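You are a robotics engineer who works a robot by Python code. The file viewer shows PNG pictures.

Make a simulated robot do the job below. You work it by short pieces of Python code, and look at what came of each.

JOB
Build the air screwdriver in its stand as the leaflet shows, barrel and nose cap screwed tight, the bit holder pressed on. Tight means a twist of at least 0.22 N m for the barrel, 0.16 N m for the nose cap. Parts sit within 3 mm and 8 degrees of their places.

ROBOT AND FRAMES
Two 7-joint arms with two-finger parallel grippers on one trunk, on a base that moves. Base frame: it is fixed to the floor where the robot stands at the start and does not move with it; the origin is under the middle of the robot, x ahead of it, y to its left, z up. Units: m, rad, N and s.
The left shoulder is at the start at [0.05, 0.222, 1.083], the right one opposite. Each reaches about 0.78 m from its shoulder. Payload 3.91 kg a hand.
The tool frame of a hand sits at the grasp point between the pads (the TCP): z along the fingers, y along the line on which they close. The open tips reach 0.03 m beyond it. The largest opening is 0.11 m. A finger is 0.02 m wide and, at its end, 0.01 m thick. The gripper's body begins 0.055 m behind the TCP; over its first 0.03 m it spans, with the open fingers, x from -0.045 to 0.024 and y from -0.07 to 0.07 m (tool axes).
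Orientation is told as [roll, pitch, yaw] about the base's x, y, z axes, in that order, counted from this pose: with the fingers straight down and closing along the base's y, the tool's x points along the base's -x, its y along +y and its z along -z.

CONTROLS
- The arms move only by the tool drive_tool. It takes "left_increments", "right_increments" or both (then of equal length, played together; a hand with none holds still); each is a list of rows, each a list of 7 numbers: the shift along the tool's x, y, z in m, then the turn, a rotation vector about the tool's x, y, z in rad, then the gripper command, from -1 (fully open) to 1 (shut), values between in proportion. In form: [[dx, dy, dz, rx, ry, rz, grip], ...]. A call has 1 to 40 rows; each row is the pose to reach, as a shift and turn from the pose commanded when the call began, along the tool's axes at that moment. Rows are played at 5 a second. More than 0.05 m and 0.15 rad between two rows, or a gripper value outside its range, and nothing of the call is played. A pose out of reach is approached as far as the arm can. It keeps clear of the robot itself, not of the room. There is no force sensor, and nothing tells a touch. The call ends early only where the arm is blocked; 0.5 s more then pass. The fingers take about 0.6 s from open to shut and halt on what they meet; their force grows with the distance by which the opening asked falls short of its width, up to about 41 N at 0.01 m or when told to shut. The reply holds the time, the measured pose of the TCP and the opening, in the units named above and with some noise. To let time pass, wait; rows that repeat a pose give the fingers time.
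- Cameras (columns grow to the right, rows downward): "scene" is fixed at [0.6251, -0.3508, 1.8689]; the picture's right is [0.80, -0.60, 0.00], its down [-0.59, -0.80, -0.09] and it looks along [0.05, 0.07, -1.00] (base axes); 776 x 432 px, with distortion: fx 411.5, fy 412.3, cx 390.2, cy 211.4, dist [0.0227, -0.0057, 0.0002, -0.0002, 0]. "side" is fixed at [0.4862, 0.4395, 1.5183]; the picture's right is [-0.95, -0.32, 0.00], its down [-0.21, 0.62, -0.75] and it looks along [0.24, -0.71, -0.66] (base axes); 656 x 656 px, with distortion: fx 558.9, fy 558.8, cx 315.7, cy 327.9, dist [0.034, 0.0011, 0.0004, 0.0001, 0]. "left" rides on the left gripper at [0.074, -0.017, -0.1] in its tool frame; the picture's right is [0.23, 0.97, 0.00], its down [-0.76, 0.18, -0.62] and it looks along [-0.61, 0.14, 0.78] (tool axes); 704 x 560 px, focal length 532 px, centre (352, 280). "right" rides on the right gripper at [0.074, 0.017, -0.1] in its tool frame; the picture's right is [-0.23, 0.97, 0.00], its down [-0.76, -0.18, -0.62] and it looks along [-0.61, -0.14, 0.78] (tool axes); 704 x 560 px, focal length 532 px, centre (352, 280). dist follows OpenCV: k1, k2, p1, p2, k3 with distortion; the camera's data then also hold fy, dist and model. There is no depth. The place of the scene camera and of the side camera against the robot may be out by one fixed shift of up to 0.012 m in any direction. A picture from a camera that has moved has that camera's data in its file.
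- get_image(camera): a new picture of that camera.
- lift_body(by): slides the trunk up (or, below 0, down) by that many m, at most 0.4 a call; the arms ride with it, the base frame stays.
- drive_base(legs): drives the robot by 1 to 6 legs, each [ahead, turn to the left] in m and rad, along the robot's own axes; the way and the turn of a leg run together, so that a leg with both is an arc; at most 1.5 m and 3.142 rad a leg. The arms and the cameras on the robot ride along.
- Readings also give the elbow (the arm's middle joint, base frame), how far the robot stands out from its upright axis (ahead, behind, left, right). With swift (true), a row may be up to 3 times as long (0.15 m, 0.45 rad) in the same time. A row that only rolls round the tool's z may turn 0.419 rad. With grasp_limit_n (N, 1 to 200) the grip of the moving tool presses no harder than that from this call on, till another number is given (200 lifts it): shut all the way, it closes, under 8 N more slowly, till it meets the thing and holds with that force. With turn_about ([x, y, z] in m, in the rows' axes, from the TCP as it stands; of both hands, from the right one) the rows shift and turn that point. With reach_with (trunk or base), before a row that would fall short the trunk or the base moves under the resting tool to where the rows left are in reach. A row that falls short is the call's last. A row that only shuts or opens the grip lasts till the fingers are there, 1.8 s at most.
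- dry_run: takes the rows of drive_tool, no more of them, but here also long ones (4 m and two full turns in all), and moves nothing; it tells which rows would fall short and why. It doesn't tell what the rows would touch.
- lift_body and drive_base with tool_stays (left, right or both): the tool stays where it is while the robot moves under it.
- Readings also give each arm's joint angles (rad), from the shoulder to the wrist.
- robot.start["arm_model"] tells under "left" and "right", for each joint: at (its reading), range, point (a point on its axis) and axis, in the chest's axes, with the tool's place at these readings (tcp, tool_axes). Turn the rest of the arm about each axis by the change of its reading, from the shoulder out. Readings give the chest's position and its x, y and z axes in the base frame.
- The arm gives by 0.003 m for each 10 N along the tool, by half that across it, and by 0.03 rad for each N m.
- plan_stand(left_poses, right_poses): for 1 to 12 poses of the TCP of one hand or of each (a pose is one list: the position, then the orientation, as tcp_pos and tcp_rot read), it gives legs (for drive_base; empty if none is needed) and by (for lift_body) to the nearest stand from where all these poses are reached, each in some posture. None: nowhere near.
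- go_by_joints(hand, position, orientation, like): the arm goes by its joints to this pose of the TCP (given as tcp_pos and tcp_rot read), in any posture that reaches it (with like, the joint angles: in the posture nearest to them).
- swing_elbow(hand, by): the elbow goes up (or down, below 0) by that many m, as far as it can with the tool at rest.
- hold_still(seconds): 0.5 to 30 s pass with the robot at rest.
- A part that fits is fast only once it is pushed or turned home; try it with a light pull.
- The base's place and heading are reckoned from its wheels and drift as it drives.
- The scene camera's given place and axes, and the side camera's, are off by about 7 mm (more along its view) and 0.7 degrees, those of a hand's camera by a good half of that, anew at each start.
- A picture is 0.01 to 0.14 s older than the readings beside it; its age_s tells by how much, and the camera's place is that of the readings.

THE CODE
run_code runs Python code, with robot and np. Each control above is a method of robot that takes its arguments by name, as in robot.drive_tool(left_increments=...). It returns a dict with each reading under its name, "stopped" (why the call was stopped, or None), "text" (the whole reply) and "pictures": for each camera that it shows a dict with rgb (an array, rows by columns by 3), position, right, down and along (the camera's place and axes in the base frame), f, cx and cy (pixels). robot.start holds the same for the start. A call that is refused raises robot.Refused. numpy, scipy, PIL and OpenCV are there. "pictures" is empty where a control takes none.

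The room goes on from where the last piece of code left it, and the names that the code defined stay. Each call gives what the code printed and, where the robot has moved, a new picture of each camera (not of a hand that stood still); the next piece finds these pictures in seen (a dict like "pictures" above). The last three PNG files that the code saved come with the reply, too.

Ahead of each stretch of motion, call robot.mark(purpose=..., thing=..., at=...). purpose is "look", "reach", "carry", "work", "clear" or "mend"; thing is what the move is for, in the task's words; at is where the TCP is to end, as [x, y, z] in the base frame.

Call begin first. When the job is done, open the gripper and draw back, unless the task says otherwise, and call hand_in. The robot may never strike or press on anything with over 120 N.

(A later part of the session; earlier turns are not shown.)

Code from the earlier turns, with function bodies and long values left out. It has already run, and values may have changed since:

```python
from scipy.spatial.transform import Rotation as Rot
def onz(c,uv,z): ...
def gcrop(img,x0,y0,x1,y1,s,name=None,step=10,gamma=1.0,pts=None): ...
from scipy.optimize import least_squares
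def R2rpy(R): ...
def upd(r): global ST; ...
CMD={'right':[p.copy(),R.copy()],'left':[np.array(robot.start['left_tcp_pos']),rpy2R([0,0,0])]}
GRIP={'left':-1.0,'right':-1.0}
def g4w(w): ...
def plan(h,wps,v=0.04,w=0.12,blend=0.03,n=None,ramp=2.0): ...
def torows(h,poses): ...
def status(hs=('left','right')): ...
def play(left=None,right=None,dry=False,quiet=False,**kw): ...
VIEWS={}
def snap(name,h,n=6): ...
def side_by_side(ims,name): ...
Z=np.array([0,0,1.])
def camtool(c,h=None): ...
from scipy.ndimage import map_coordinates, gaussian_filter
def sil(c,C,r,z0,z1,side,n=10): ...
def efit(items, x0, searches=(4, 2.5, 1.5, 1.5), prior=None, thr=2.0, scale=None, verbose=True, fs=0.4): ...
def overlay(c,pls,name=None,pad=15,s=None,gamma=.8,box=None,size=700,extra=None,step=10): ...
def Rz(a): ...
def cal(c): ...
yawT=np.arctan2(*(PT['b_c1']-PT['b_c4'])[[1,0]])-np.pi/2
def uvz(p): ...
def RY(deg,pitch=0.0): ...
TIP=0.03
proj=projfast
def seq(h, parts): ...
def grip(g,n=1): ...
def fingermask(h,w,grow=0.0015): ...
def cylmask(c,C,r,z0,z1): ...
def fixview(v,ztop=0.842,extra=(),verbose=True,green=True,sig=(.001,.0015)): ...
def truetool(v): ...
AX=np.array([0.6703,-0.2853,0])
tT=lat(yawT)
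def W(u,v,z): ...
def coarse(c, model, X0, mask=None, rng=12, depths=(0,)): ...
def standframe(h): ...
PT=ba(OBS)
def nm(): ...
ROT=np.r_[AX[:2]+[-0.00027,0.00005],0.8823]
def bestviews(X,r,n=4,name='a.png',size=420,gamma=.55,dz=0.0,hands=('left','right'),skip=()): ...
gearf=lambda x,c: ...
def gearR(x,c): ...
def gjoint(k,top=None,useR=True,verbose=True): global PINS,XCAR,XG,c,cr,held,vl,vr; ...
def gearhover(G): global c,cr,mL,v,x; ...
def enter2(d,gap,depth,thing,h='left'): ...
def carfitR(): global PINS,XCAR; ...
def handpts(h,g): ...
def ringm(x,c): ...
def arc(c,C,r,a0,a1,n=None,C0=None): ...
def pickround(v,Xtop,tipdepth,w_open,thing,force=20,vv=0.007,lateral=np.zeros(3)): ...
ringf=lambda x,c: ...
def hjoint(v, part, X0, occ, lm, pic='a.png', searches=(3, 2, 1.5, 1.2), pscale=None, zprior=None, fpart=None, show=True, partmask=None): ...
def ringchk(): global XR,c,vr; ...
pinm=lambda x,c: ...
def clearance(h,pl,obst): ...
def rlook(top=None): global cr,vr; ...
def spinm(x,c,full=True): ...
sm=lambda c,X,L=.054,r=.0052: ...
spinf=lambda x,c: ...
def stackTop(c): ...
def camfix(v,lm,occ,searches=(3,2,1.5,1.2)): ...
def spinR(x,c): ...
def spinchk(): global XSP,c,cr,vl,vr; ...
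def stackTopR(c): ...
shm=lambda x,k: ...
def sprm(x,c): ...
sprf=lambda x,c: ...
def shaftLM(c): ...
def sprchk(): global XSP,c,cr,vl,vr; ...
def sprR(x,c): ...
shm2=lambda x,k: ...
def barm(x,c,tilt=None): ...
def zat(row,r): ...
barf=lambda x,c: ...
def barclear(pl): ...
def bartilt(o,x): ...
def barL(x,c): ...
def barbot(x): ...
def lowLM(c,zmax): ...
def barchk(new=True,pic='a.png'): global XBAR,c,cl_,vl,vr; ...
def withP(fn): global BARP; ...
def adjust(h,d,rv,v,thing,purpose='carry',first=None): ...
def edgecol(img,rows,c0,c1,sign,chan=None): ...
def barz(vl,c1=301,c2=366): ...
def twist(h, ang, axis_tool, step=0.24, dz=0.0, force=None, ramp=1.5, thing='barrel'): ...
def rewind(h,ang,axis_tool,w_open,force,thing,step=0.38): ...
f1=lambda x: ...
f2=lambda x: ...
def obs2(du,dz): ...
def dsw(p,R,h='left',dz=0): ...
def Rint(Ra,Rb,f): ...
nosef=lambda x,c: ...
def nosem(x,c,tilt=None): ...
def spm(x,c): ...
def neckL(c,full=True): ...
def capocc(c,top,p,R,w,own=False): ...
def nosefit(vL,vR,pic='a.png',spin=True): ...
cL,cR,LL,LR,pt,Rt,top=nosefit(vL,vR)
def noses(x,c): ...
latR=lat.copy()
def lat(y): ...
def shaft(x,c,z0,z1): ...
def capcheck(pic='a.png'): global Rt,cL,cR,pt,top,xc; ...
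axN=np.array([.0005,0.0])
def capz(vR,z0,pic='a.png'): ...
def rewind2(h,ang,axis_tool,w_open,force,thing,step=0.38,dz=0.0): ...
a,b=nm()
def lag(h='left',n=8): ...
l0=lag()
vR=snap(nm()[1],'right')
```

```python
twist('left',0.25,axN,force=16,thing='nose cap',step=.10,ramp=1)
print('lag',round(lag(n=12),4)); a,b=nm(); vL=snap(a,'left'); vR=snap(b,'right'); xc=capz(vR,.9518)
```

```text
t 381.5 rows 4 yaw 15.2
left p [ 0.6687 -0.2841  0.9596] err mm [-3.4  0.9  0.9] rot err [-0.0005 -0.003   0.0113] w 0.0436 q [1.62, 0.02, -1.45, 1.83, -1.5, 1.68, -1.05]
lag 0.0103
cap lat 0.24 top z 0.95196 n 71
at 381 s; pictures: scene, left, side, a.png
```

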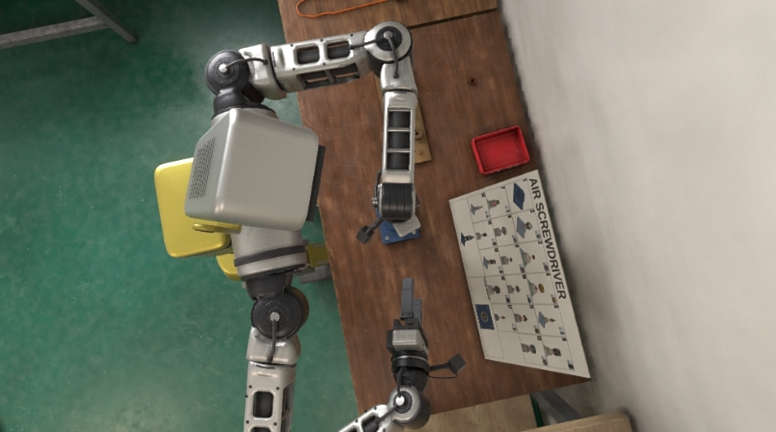

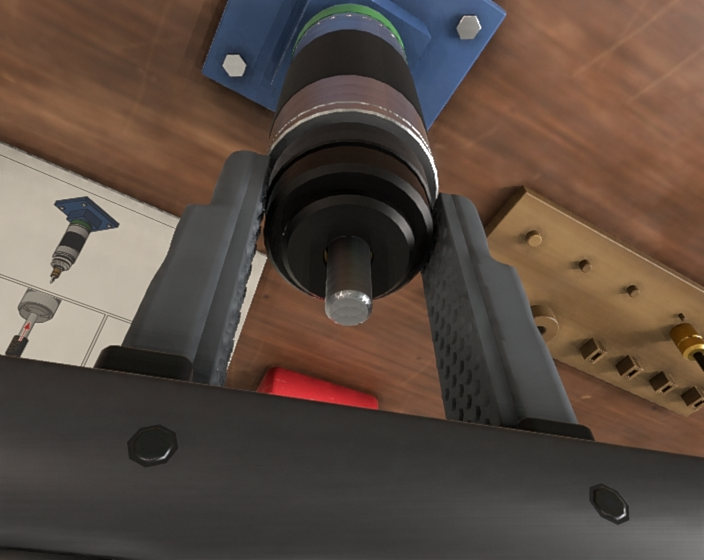

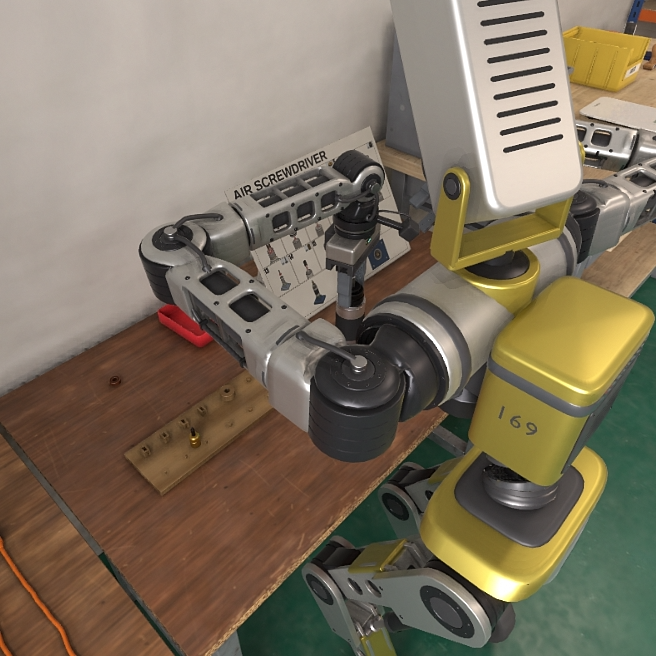

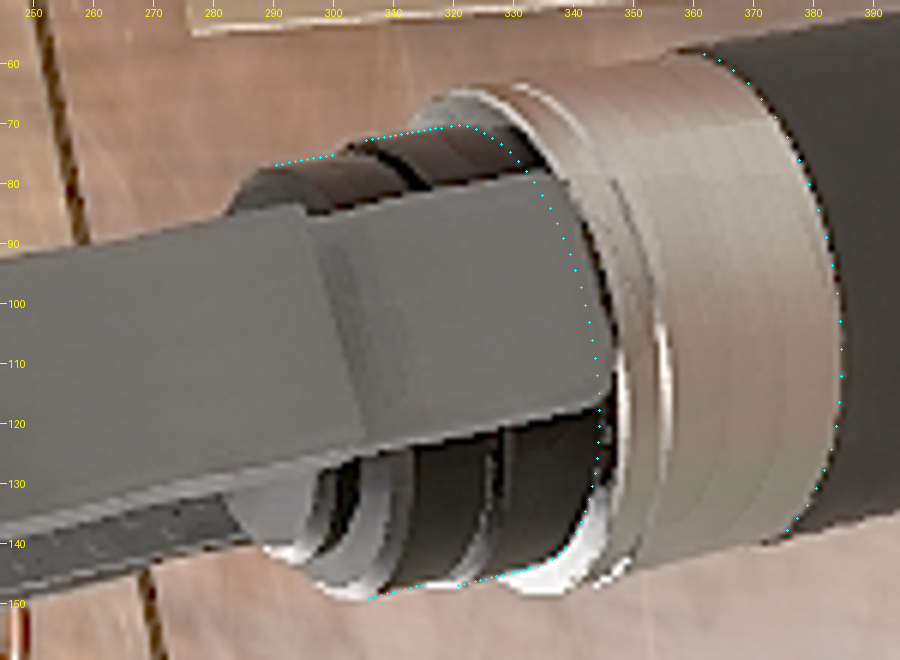

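```python
twist('left',0.15,axN,force=22,thing='nose cap',step=.07,ramp=1)
print('lag',round(lag(n=12),4)); a,b=nm(); vL=snap(a,'left'); vR=snap(b,'right'); xc=capz(vR,.9518)
L2=bestviews(PT['bittip']-Z*.022,.03,n=4,name='b.png')
```

```text
t 382.5 rows 4 yaw 6.7
left p [ 0.6692 -0.2841  0.9596] err mm [-2.9  0.9  0.9] rot err [-0.0035 -0.0041  0.0063] w 0.043 q [1.61, 0.02, -1.45, 1.83, -1.5, 1.68, -1.21]
lag 0.0042
cap lat 0.23 top z 0.95192 n 70
[('L4', np.float64(0.164), [315.0, 319.0]), ('L3', np.float64(0.232), [319.0, 200.0]), ('L86', np.float64(0.386), [617.0, 411.0]), ('L121', np.float64(0.392), [663.0, 364.0]), ('L85', np.float64(0.394), [612.0, 399.0]), ('L84', np.float64(0.397), [610.0, 394.0]), ('L83', np.float64(0.401), [607.0, 391.0]), ('L115', np.float64(0.42), [609.0, 376.0]), ('L114', np.float64(0.422), [609.0, 374.0]), ('L113', np.float64(0.424), [606.0, 369.0])]
at 382 s; pictures: scene, left, side, a.png, b.png
```

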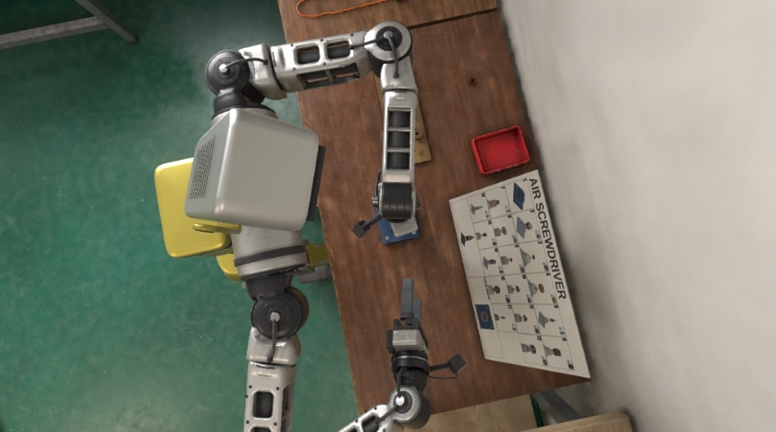

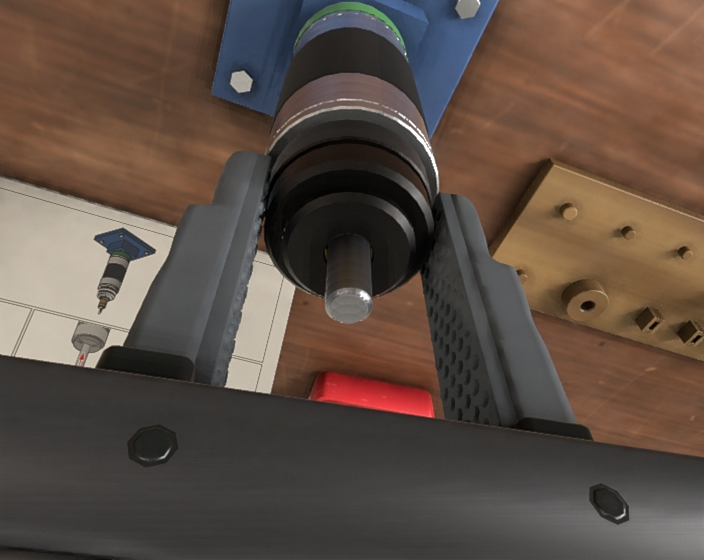

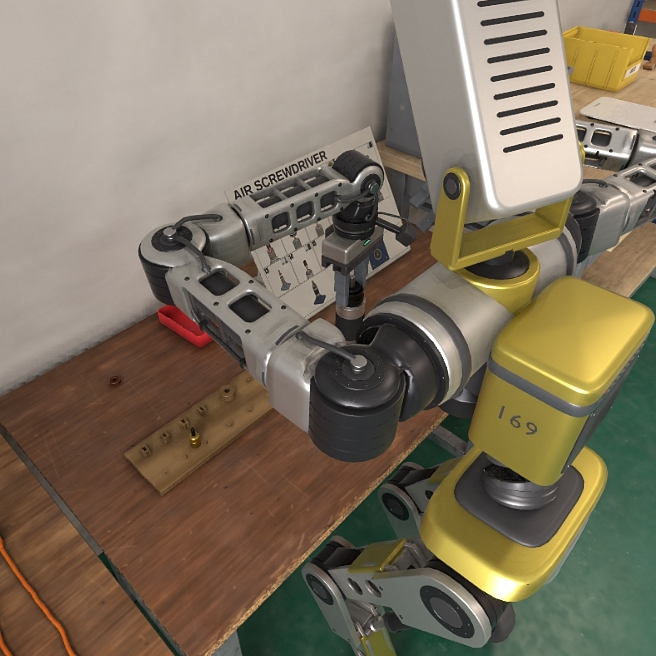

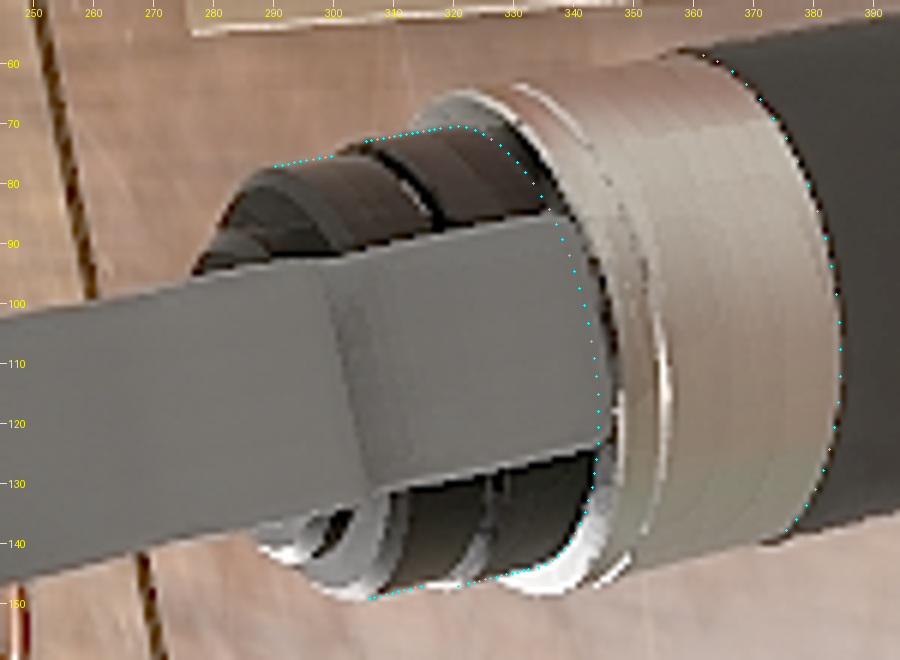

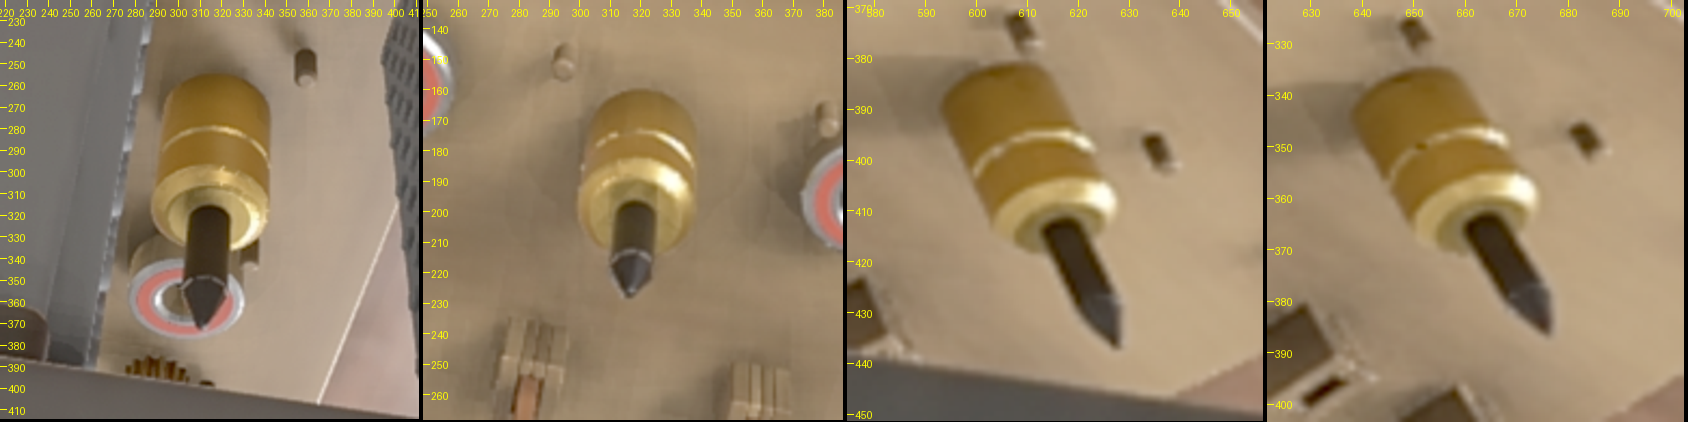

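```python
ks=[k for k in VIEWS][-22:]
for k in ks:
    v=VIEWS[k]
    if v['hand']=='left':
        p,R=camtool(v); print(k,'cmd yaw',np.degrees(R2rpy(v['cmd'][1])[2]-yawT).round(1),'lag',Rot.from_matrix(R@v['cmd'][1].T).as_rotvec().round(4),'w',v['w'],((p-v['cmd'][0])*1000).round(1))
    else: print(k)
```

```text
L157 cmd yaw 190.0 lag [-0.0035 -0.0006 -0.0027] w 0.0432 [-1.3 -0.9 -0.3]
R157
L158 cmd yaw 190.0 lag [-0.0048 -0.0005 -0.0033] w 0.0432 [-0.9  1.2 -0.4]
R158
L159 cmd yaw 190.0 lag [-0.0047 -0.0016 -0.0047] w 0.0432 [-1.9  0.6  2.8]
R159
L160 cmd yaw -79.3 lag [ 0.0017  0.0025 -0.0041] w 0.043 [-1.  -0.4  1.1]
R160
R161
L162 cmd yaw -79.3 lag [-0.0013  0.0044  0.0001] w 0.043 [-0.5 -0.4 -0.8]
R162
L163 cmd yaw -79.3 lag [0.003  0.0012 0.0011] w 0.0432 [-1.9  0.4 -0.7]
R163
L164 cmd yaw -79.3 lag [0.003  0.0012 0.0011] w 0.0432 [-1.9  0.4 -0.7]
L165 cmd yaw 29.6 lag [-0.004   0.0009  0.0102] w 0.0429 [-0.7  0.5 -0.4]
R166
L167 cmd yaw 15.2 lag [-0.0003 -0.0041  0.0103] w 0.0436 [-2.6  0.3  0.9]
L168 cmd yaw 15.2 lag [-0.0003 -0.0041  0.0103] w 0.0436 [-2.6  0.3  0.9]
R168
L169 cmd yaw 6.7 lag [-0.0019 -0.0042  0.0042] w 0.043 [-1.3  0.3 -0.2]
L170 cmd yaw 6.7 lag [-0.0019 -0.0042  0.0042] w 0.043 [-1.3  0.3 -0.2]
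R170
at 382 s; pictures: none, as the robot has not moved
```

```python
for k in ['L157','L158','L159','L160','L162','L163','L165','L167','L169']:
    v=VIEWS[k]; v.pop('e',None); c=cal(v)
    fixview(v,0.847,extra=[cylmask(c,AX,.028,.83,.96)],green=True,verbose=False,sig=(.002,.01))
    p,R=truetool(v); print(k,'true lag',(Rot.from_matrix(R@v['cmd'][1].T).as_rotvec()*1000).round(1),((p-v['cmd'][0])*1000).round(1),[int(o[2].sum()) for o in efit.obs])
side_by_side([gcrop(VIEWS[k]['rgb'],262,110,440,330,3,gamma=.45,step=0) for k in['L165','L167','L169']],'a.png')
side_by_side([gcrop(VIEWS[k]['rgb'],270,55,400,155,4.4,gamma=.6,step=0) for k in['R166','R168','R170']],'b.png')
```

```text
L157 true lag [-1.6  0.4 -0.9] [-1.5 -1.  -0.4] [30, 27, 0]
L158 true lag [  7.7 -10.   -3.4] [-3.4 -2.5 -1.1] [33, 32, 12]
L159 true lag [ -6.  -22.3   0.4] [-5.7 -0.   3.1] [34, 32, 10]
L160 true lag [11.1  5.3 -5.8] [-0.6 -3.8 -0.5] [27, 18, 12]
L162 true lag [ 6.7  5.6 -1.1] [-0.5 -3.2 -2. ] [28, 18, 13]
L163 true lag [ 1.8 -5.7  1.5] [-2.5 -1.1 -2.1] [29, 18, 10]
L165 true lag [-4.7 17.3 11.1] [ 2.  -0.2 -0.1] [24, 36, 11]
L167 true lag [-9.2  4.2 10.7] [ 0.2  1.5 -0.7] [32, 36, 14]
L169 true lag [-7.   7.9  7.4] [ 1.6  0.5 -0.6] [35, 28, 8]
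at 382 s; pictures: a.png, b.png
```

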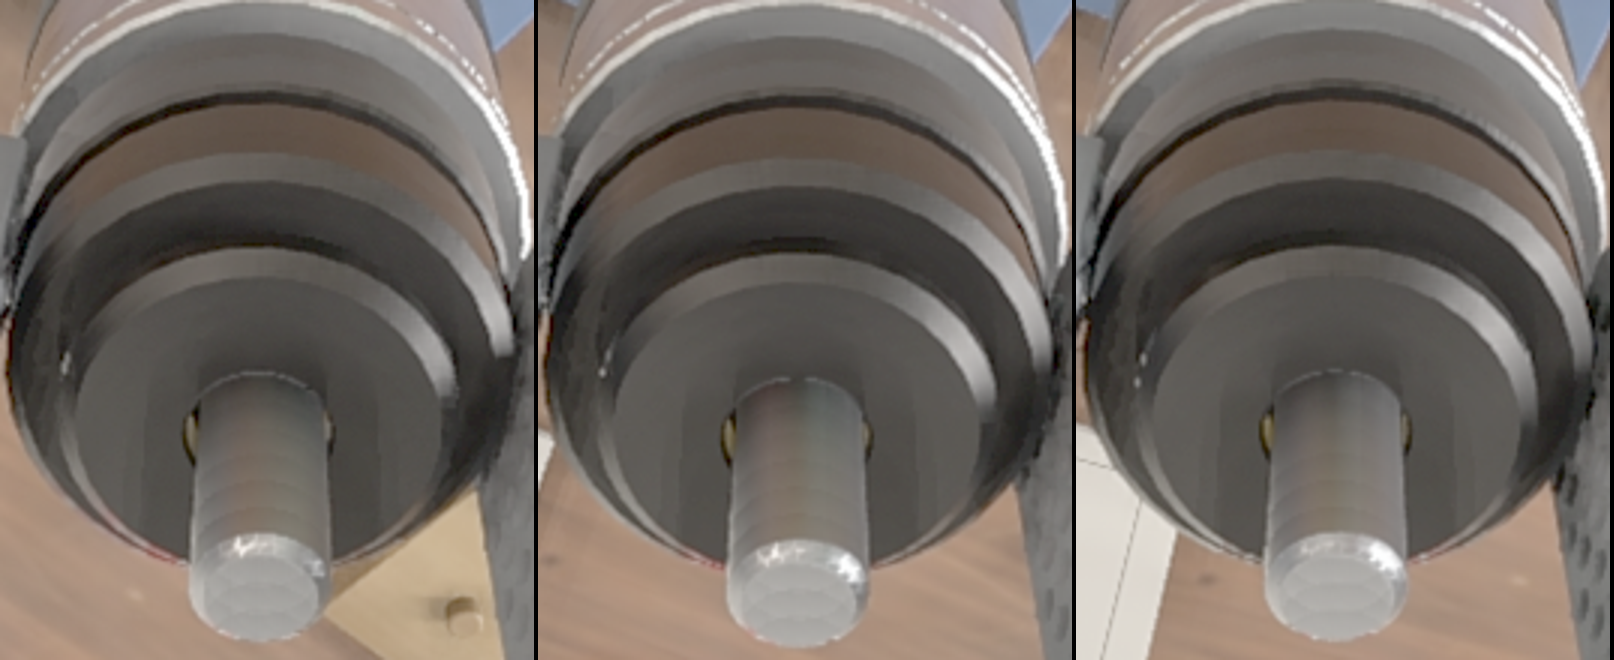

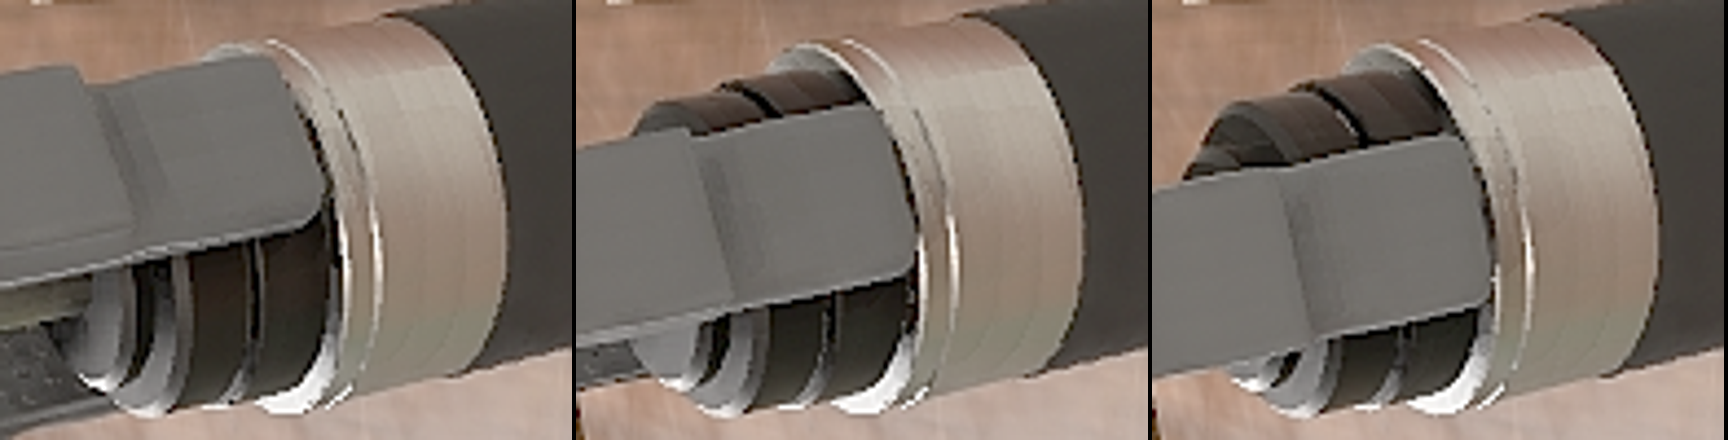

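```python
twist('left',1.5,axN,force=22,thing='nose cap',step=.2,ramp=1.5)
a,b=nm(); vL=snap(a,'left'); vR=snap(b,'right'); xc=capz(vR,.9518)
v=vL; fixview(v,0.847,extra=[cylmask(cal(v),AX,.028,.83,.96)],green=True,verbose=False,sig=(.002,.01))
p,R=truetool(v); print('true lag',(Rot.from_matrix(R@v['cmd'][1].T).as_rotvec()*1000).round(1))
side_by_side([gcrop(VIEWS[k]['rgb'],265,55,365,155,5.5,gamma=.6) for k in['R162','R163',b]],'b.png')
```

```text
t 384.5 rows 9 yaw -79.3
left p [ 0.6688 -0.2843  0.9596] err mm [-2.7  1.1  0.9] rot err [0.0022 0.0005 0.0053] w 0.0425 q [1.58, 0.01, -1.43, 1.82, -1.52, 1.71, -2.71]
cap lat -0.24 top z 0.9497 n 45
true lag [ 1.2 -3.5 11.3]
at 385 s; pictures: scene, left, side, a.png, b.png
```

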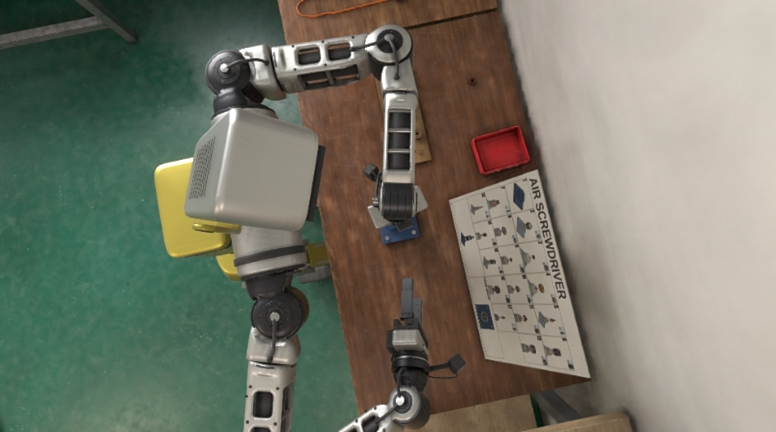

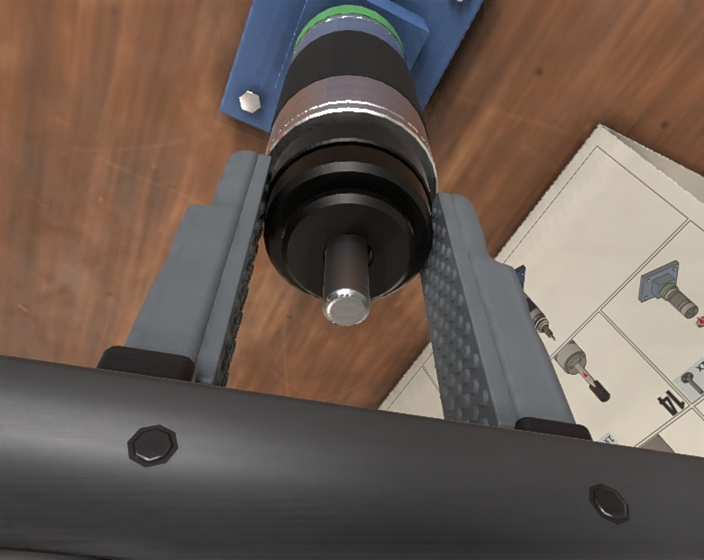

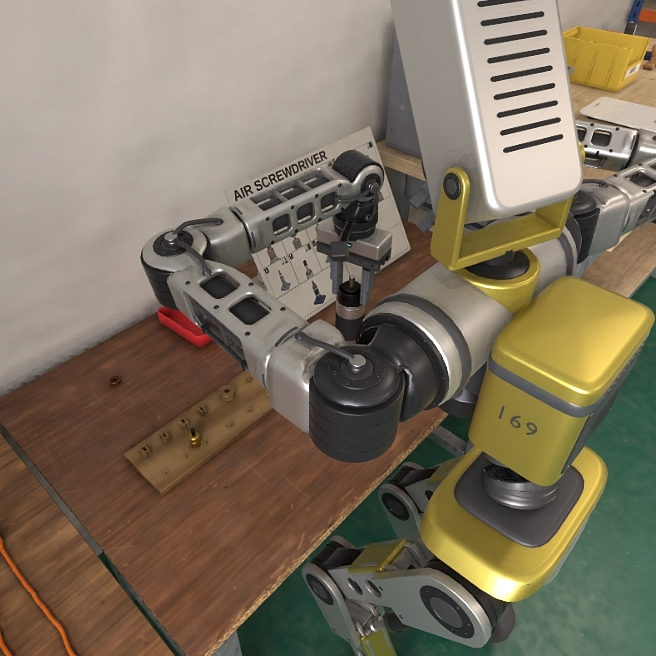

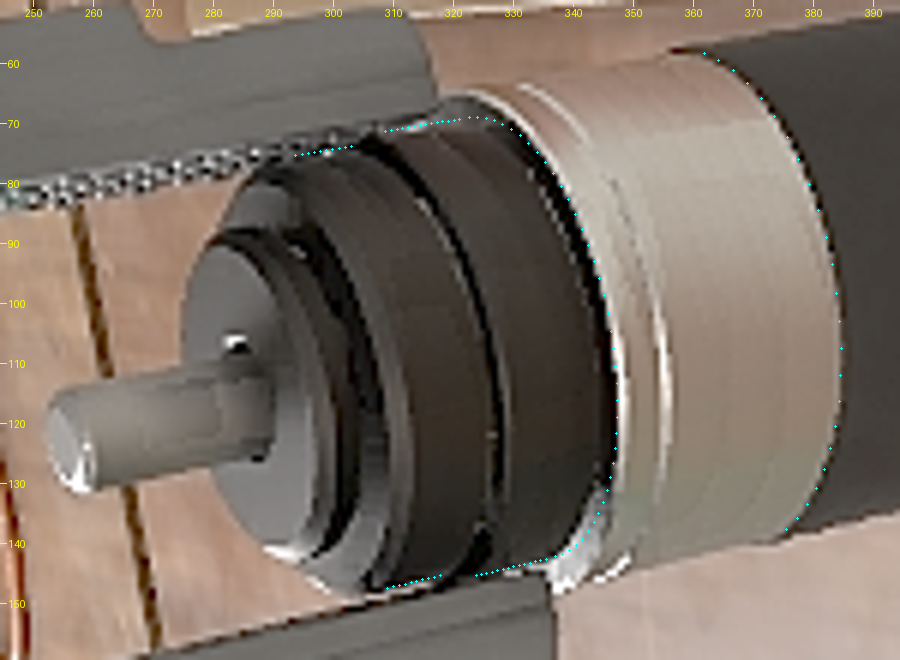

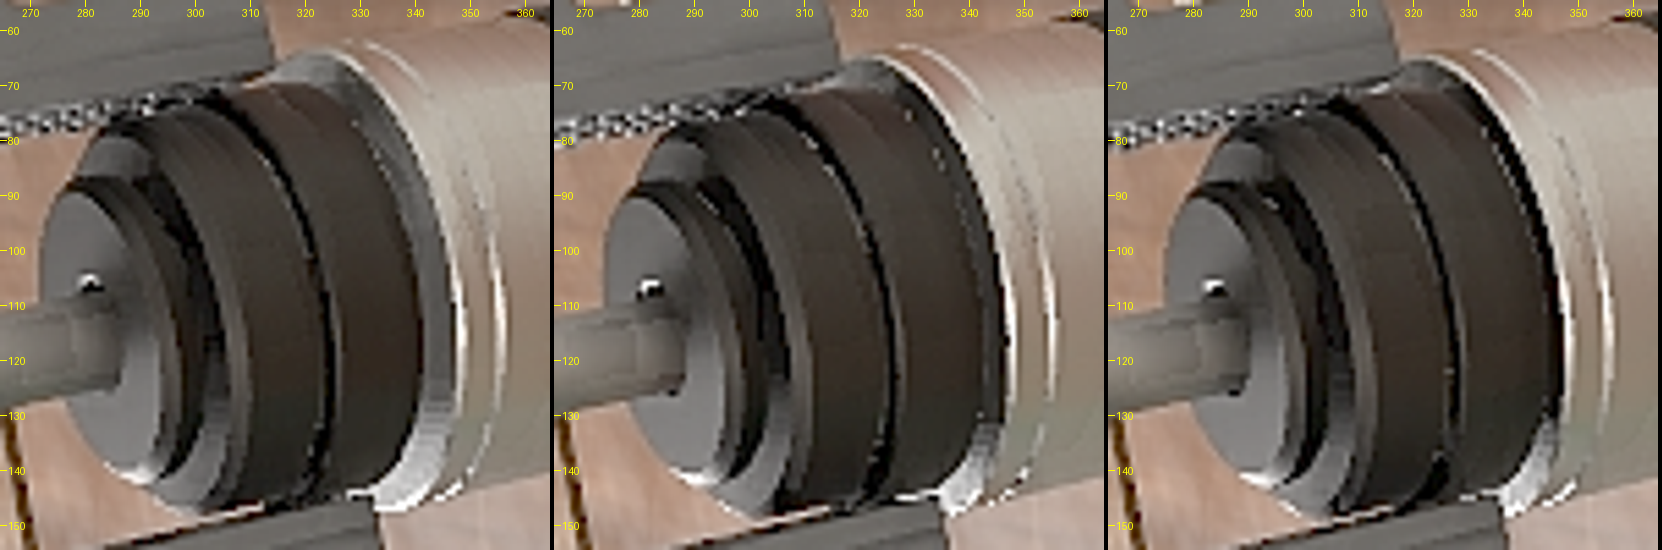

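```python
def reg(a,b,box,x0=(0,0)):
    A=gaussian_filter(np.minimum(a.astype(float).mean(-1),140),.8); B=gaussian_filter(np.minimum(b.astype(float).mean(-1),140),.8)
    X,Y=np.meshgrid(np.arange(box[0],box[2]),np.arange(box[1],box[3])); T=A[Y,X].ravel()
    f=lambda x:(map_coordinates(B,[Y+x[1],X+x[0]],order=3).ravel()*x[2]+x[3]-T)
    s=least_squares(f,[x0[0],x0[1],1,0],loss='soft_l1',f_scale=3,x_scale=[1,1,.1,10]); return s.x[:2]
kk=['R160','R162','R163',b]; ref=VIEWS['R163']['rgb']
e=proj(cR,np.r_[ROT[:2],.949])-proj(cR,np.r_[ROT[:2],.950]); print('px per mm down',e)
for k,g in zip(kk,[-4,-2,0,1.5]):
    im=VIEWS[k]['rgb']; sb=reg(ref,im,(352,52,392,146)); o=[]
    for box in[(272,86,300,104),(290,95,316,140),(316,85,333,138),(272,130,312,146)]:
        sc=reg(ref,im,box,(g,-g*.15)); o.append(round(float((sc-sb)@e/(e@e)),2))
    print(k,'barrel',sb.round(2),'cap down mm',o)
```

```text
px per mm down [ 1.50877791 -0.30627968]
R160 barrel [ 0.61 -0.63] cap down mm [-2.63, -2.64, -2.62, -2.46]
R162 barrel [ 0.47 -0.81] cap down mm [-1.41, -1.36, -1.3, -1.32]
R163 barrel [0. 0.] cap down mm [0.0, 0.0, 0.0, 0.0]
R171 barrel [0.28 0.15] cap down mm [0.8, 0.86, 0.84, 0.86]
at 385 s; pictures: none, as the robot has not moved
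```

```python
ZBD=0.7696
def bitm(x,c,tilt=None):
    B=np.array(x[:3]); r,hg,h1,rt,h2,rb,h3,H=x[3:11]   # B = centre of the foot
    o=[arc(c,B,r,-70,70,n=16),arc(c,B+Z*hg,r,-70,70,n=16),arc(c,B+Z*h1,r,-80,80,n=16),arc(c,B+Z*h2,rt,-110,110,n=20)]+[sil(c,B,r,B[2]+.001,B[2]+h1-.001,s,14) for s in(1,-1)]+[sil(c,B,rb,B[2]+h2+.004,B[2]+h3-.001,s,8) for s in(1,-1)]+[arc(c,B+Z*h3,rb,-80,80,n=8)]
    if tilt is not None:
        Rm=Rot.from_rotvec([tilt[0],tilt[1],0]).as_matrix(); o=[(p-B)@Rm.T+B for p in o]
    return o
BP0=np.array([.008,.014,.023,.006,.025,.003,.039,.044]); x0=np.r_[PT['bittip'][:2],ZBD,BP0]
side_by_side([overlay(cal(VIEWS[k]),bitm(x0,cal(VIEWS[k]))+[PT['bittip'][None]],gamma=.8,size=800,pad=10) for k in['L4','L3','L86']],'a.png')
```

```text
at 385 s; pictures: a.png
```

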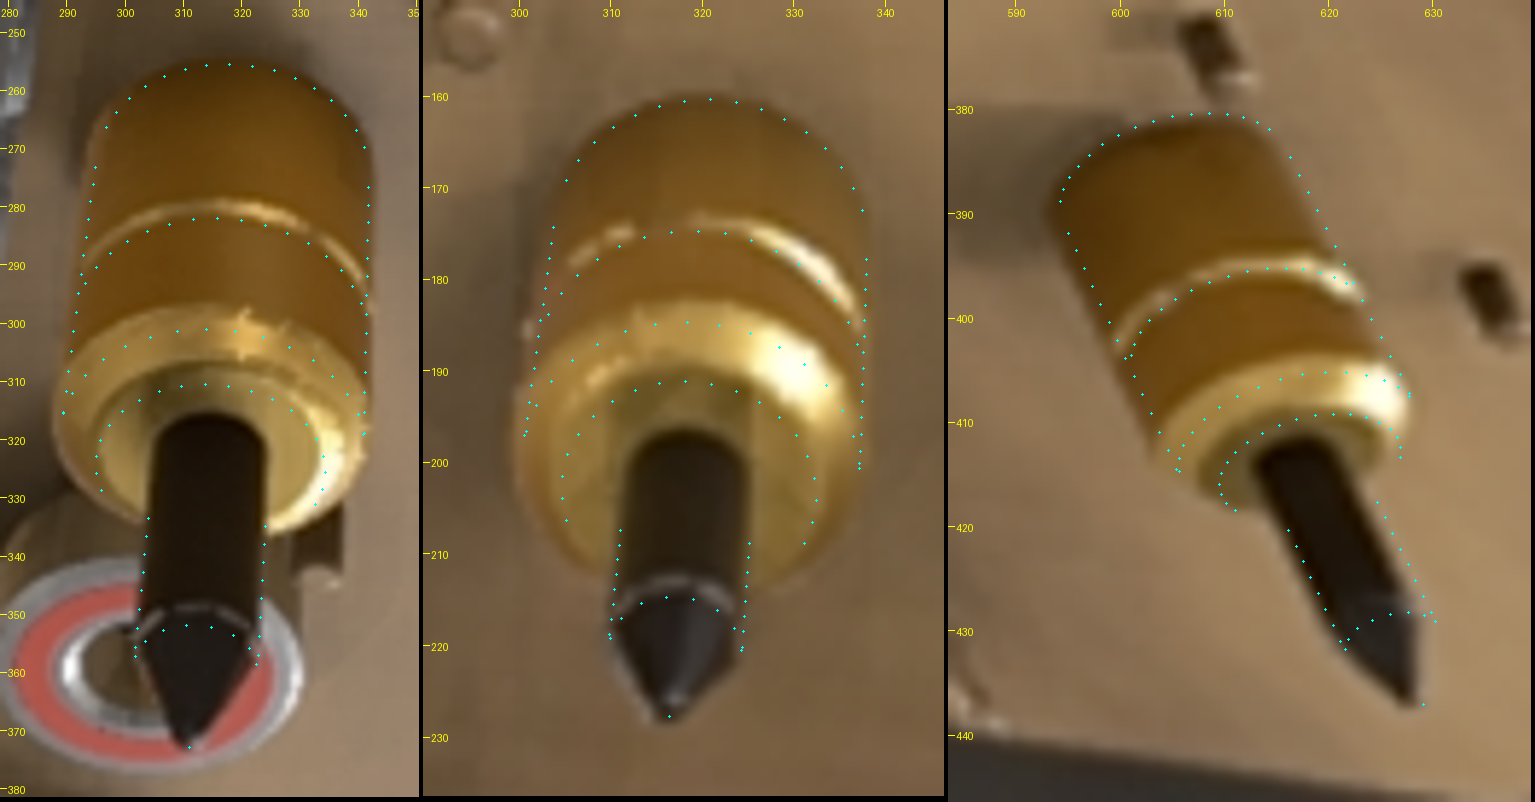

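```python
c4,c3=cal(VIEWS['L4']),cal(VIEWS['L3'])
g1=lambda x,i: np.r_[x[2*i:2*i+2],ZBD,x[4:11],.044]
x=efit([(c4,lambda x,c:bitm(g1(x,0),c),None),(c3,lambda x,c:bitm(g1(x,1),c),None)],np.r_[PT['bittip'][:2],PT['bittip'][:2],.0083,.0135,.0215,.0057,.0245,.003,.0376],searches=(2,1.5,1.2),thr=.6)
BP=np.r_[x[4:11],.044]; XB=np.r_[(x[:2]+x[2:4])/2,ZBD]; print(BP,XB)
phb=np.r_[XB[:2],ZBD+.033+TIP]; Rb=RY(-30); p0,R0=CMD['left']; g=g4w(.036)
pl=seq('left',[grip(g4w(.058),2),dict(wps=[(p0+Z*.062,),(W(.765,.20,.985),Rint(R0,Rb,.7),g4w(.045)),(phb+Z*.06-tT*.008,Rb,g),(phb+Z*.025,Rb,g),(phb,Rb,g)],v=[.022,.045,.045,.028,.012],blend=.02)])
ob={'barrel':(AX,.0255,.924),'cap':(AX,.022,.9525),'spindle':(AX,.0055,.973),'bit':(XB,.0032,.814),'brass':(XB,.0085,.795)}
print(len(pl),clearance('left',pl[2:],ob),min(dsw(p,R) for p,R,_ in pl))
r=robot.dry_run(left_increments=[[float(y) for y in r] for r in torows('left',pl)]); print(r['text']); assert 'every row' in r['text']
robot.mark(purpose='clear',thing='nose cap',at=(p0+Z*.062).tolist()); play(left=pl[:2],quiet=True)
robot.mark(purpose='reach',thing='bit holder',at=phb.tolist()); play(left=pl[2:])
a,b=nm(); vL=snap(a,'left'); vR=snap(b,'right')
```

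```text
n [118, 114] of [120, 120] med 0.22 x [0.854, -0.0246, 0.8539, -0.0247, 0.0084, 0.0143, 0.0215, 0.0059, 0.0231, 0.003, 0.0374] sd mm [0.03, 0.07, 0.07, 0.04, 0.04, 0.1, 0.09, 0.06, 0.14, 0.03, 0.13]
[0.00835268 0.0143074  0.02153001 0.00589825 0.02313265 0.00295701
 0.03742796 0.044     ] [ 0.85395154 -0.02465887  0.7696    ]
19 {'barrel': (0.0103, 0), 'cap': (0.0058, 1), 'spindle': (0.0222, 3), 'bit': (0.0148, 14), 'brass': (0.0122, 16), 'leaflet': (0.1777, 0)} 0.3033129764626136
every row is in reach
t 389.4 rows 17 chest [0.4303, -0.091, 1.0991]
left p [ 0.8499 -0.0238  0.8328] err mm [-4.1  0.9  0.2] rot err [0.0021 0.0039 0.    ] w 0.0365 q [1.37, 1.1, -1.63, 2.15, -1.77, 1.43, -2.6]
at 389 s; pictures: scene, left, side
```

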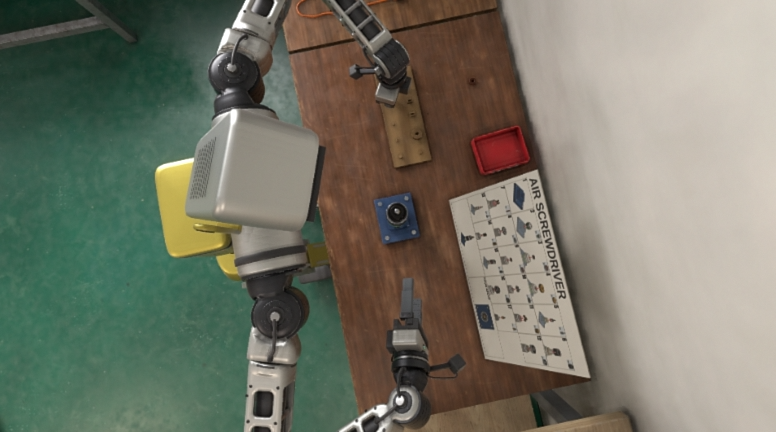

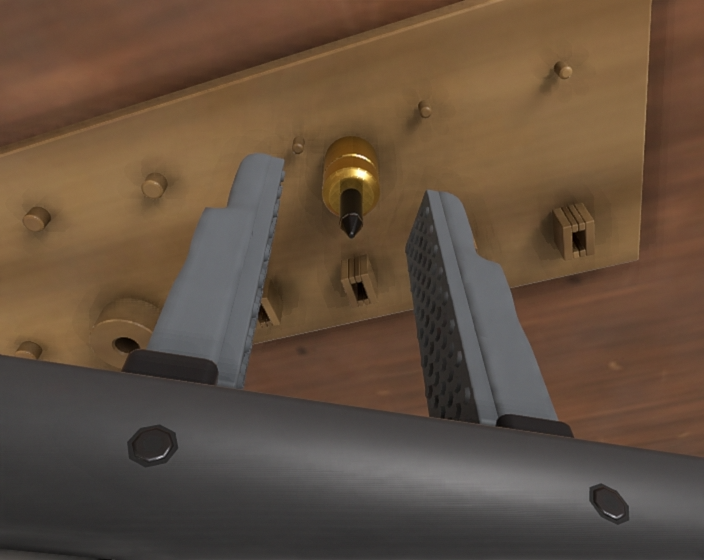

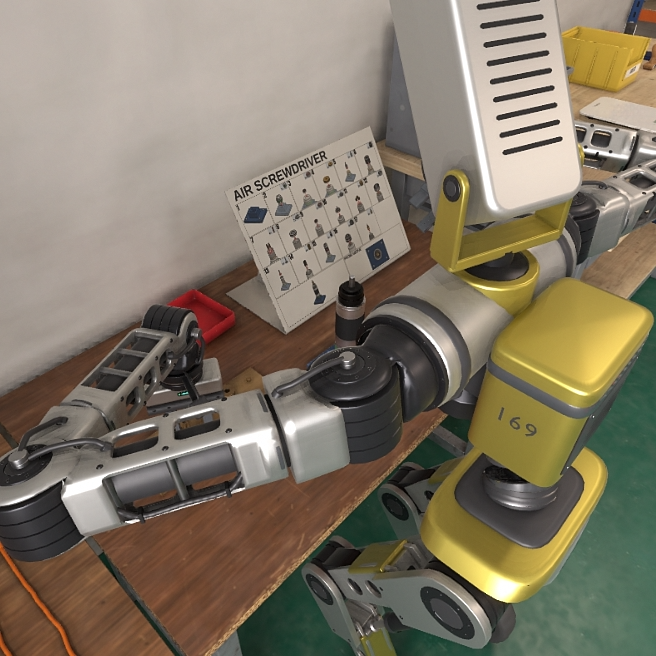

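```python
c=cal(vL); bitf=lambda x,c: bitm(np.r_[x[:3],BP],c,x[3:5] if len(x)>3 else None)
X0=onz(c,np.array([351.,238.]),ZBD+.044); print(X0)
x2=efit([(c,lambda x,c:bitf(np.r_[x,ZBD],c),None)],X0[:2],searches=(3,2,1.5),thr=.6)
x3=efit([(c,bitf,None)],np.r_[x2,ZBD],searches=(2,1.5),thr=.6)
pt,Rt=truetool(vL); print('rel tool',(Rt.T@(np.r_[x2,ZBD]-pt)*1000).round(1),(Rt.T@(x3-pt)*1000).round(1))
im1=overlay(c,bitf(np.r_[x2,ZBD],c),size=700,pad=35)
cR,LR=camfix(vR,lambda c:neckL(c)[2:],lambda c:[])
s=efit([(cR,lambda x,c:shaft(x,c,.957,.970),None)],[0.0,.005],searches=(2,1.5,1.2),thr=.5,verbose=False); print('shaft',(s*1000).round(2))
xs=efit([(cR,lambda x,c:spm(np.r_[ROT[:2]+latR*x[0],x[1]],c),None)],[0,.972],searches=(2,1.5,1.2),thr=.5)
side_by_side([im1,overlay(cR,spm(np.r_[ROT[:2]+latR*xs[0],xs[1]],cR)+nosef(np.r_[ROT[:2],.9519],cR),size=900,gamma=.6,box=(240,55,365,155))],'a.png')
```

```text
[ 0.85400966 -0.02486273  0.8136    ]
n [117] of [120] med 0.29 x [0.8535, -0.0245] sd mm [0.03, 0.03]
n [118] of [120] med 0.25 x [0.8531, -0.0242, 0.7708] sd mm [0.18, 0.15, 0.52]
rel tool [-1.9  1.3 62.3] [-1.4  1.1 61.1]
shaft [0.65 4.95]
n [35] of [36] med 0.16 x [0.0007, 0.9717] sd mm [0.06, 0.12]
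at 389 s; pictures: a.png
```

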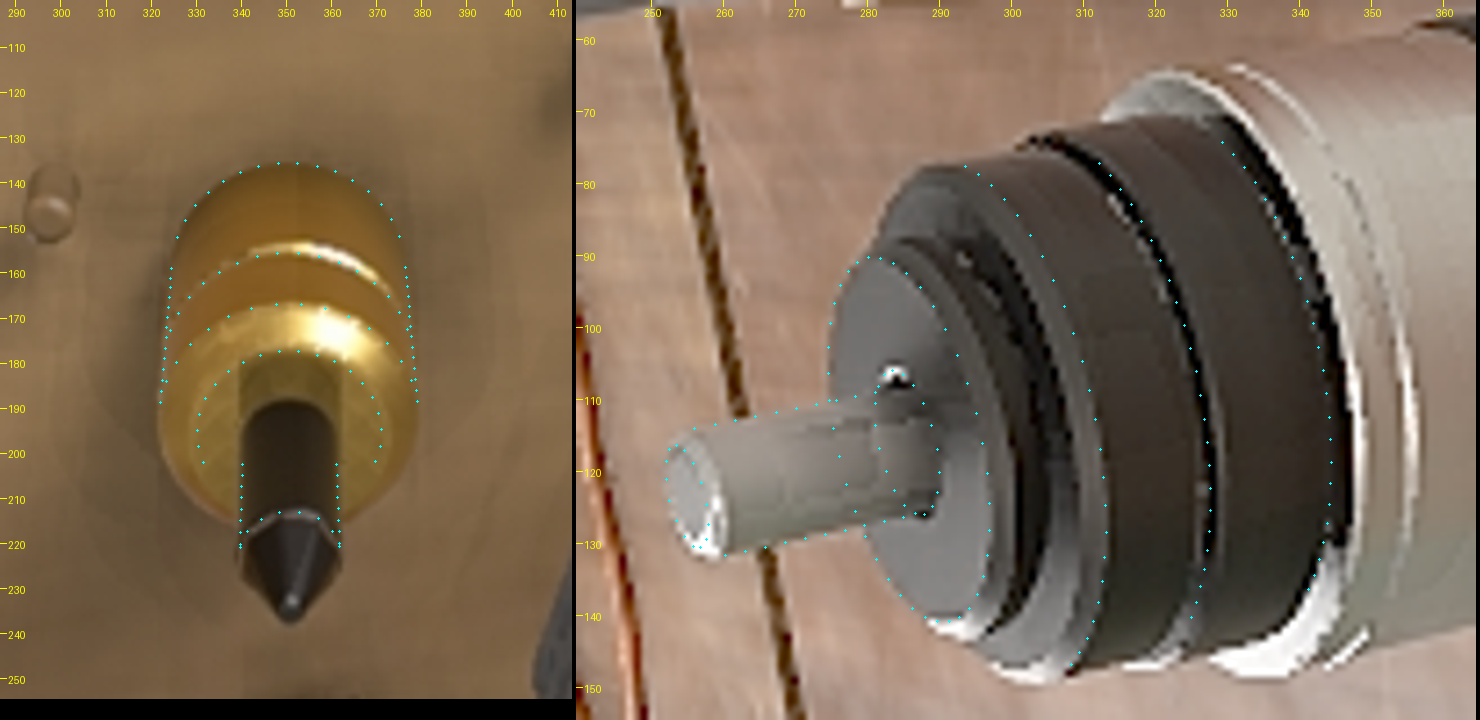

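```python
XBf=np.array([0.8533,-0.02435,0.7701])
pickround(vL,XBf+Z*.0215,.0138,.030,'bit holder',force=38,vv=.007)
vL=snap(nm()[0],'left'); c=cal(vL)
X0=coarse(c,lambda X,c:bitf(X,c),XBf.copy(),fingermask('left',vL['w'],.0005),rng=10)
x=efit([(c,bitf,fingermask('left',vL['w'],.0003))],np.r_[X0,0,0],searches=(3,2,1.5,1.2),thr=.5,prior=lambda x:np.r_[x[3:5]/.01*.4,(x[2]-XBf[2])/.001*.4])
pt,Rt=truetool(vL); held=Rt.T@(x[:3]-pt); axT=Rt.T@(Rot.from_rotvec([x[3],x[4],0]).as_matrix()@Z); print('held',(held*1000).round(2),'axis in tool',axT.round(4))
overlay(c,bitf(x,c),'a.png',gamma=.7,size=700,pad=30)
```

```text
shift [  1.7  -0.5 -24.1]
t 391.2 rows 7 chest [0.4303, -0.091, 1.0991]
left p [ 0.8534 -0.0241  0.8085] err mm [0.1 0.3 0.7] rot err [0.0013 0.0034 0.    ] w 0.0158 q [1.32, 1.08, -1.65, 2.11, -1.83, 1.38, -2.6]
n [70] of [120] med 0.2 x [0.8536, -0.0257, 0.7704, -0.001, 0.0005] sd mm [0.2, 0.17, 0.56, 3.09, 3.23]
held [-0.28  0.18 37.88] axis in tool [ 2.5e-03 -3.0e-04 -1.0e+00]
at 391 s; pictures: scene, left, side, a.png
```

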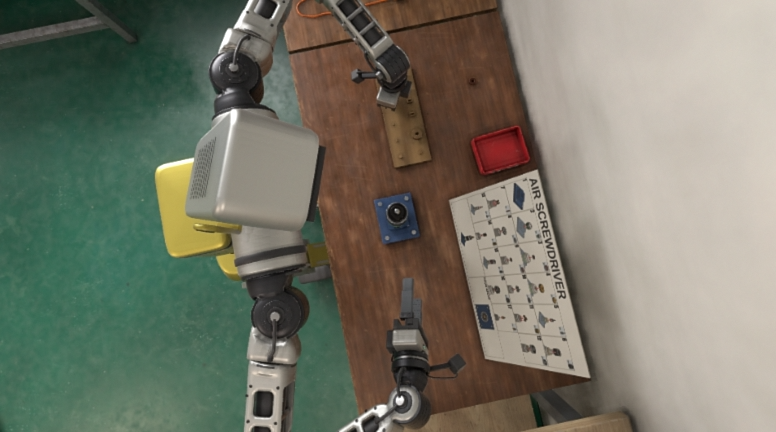

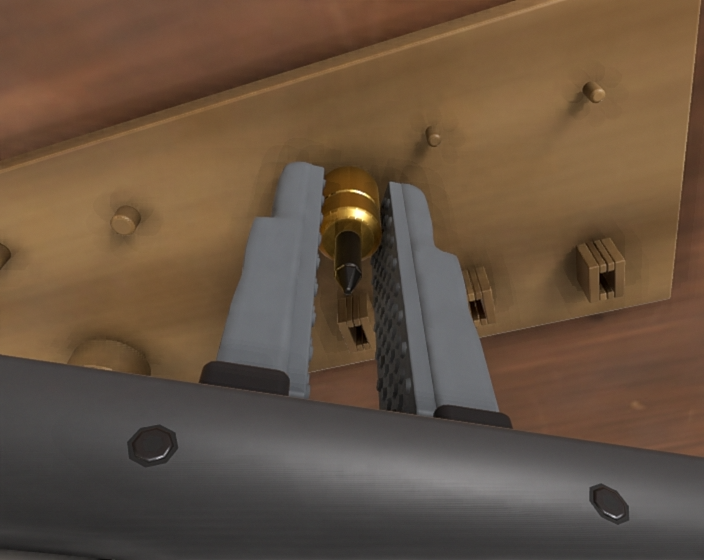

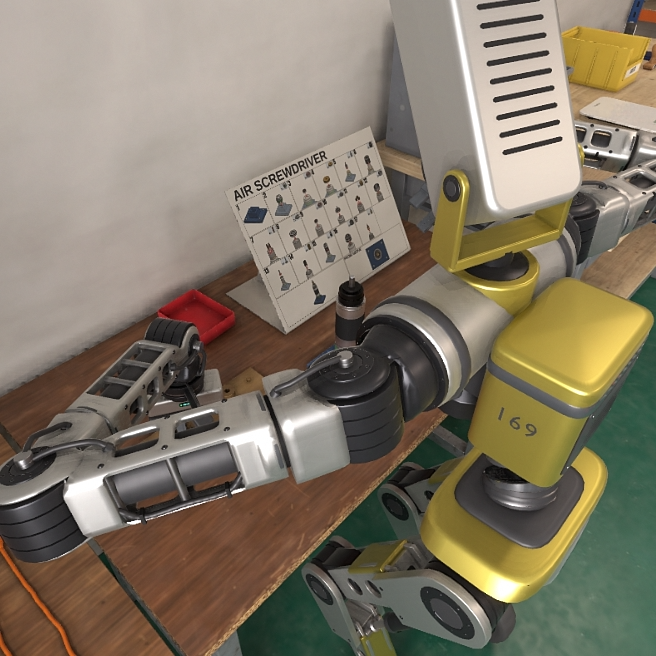

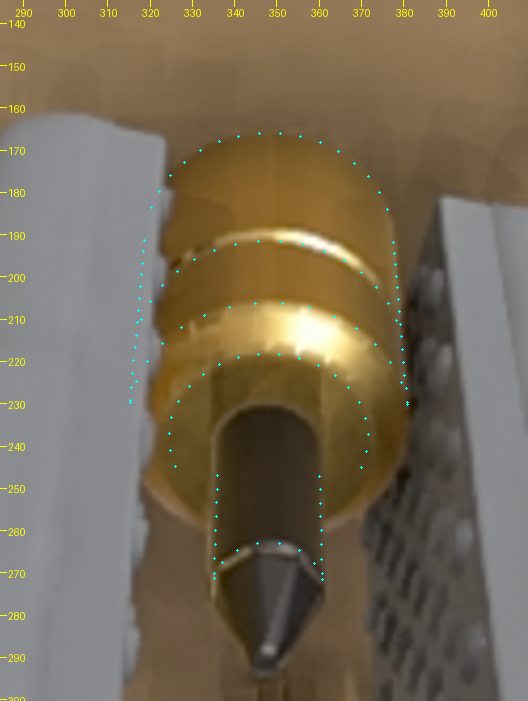

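```python
SP2=ROT[:2]+np.array([-.00065,.0001]); standframe('left'); p0,R0=CMD['left']; R1=RY(-65)
ptg=np.r_[SP2,.977]-R1@held+np.array([.0013,.0004,.001])
plC=plan('left',[(p0+Z*.04,),(W(.762,.215,.935),Rint(R0,R1,.4)),(ptg+Z*.022+tT*.055,Rint(R0,R1,.9)),(ptg+Z*.014,R1),(ptg,R1)],v=[.018,.042,.045,.025,.008],blend=.02)
print(len(plC),min(dsw(p,R) for p,R,g in plC),[np.round(uvz(p+R@held),3).tolist() for p,R,g in plC[-8:]])
r=robot.dry_run(left_increments=[[float(y) for y in r] for r in torows('left',plC)]); print(r['text']); assert 'every row' in r['text']
robot.mark(purpose='carry',thing='bit holder',at=ptg.tolist()); play(left=plC)
a,b=nm(); vL=snap(a,'left'); vR=snap(b,'right')
```

```text
16 0.3011608784501772 [[0.745, 0.147, 0.949], [0.736, 0.113, 0.975], [0.729, 0.078, 0.997], [0.728, 0.054, 0.996], [0.728, 0.031, 0.991], [0.728, 0.026, 0.986], [0.728, 0.025, 0.98], [0.728, 0.025, 0.978]]
every row is in reach
t 394.7 rows 16 chest [0.4293, -0.0914, 1.1011]
left p [ 0.6678 -0.2842  1.0145] err mm [-2.7  0.3 -1.4] rot err [-0.002  -0.003   0.0029] w 0.0158 q [1.76, 0.01, -1.39, 1.78, -1.35, 1.71, -2.48]
at 395 s; pictures: scene, left, side
```

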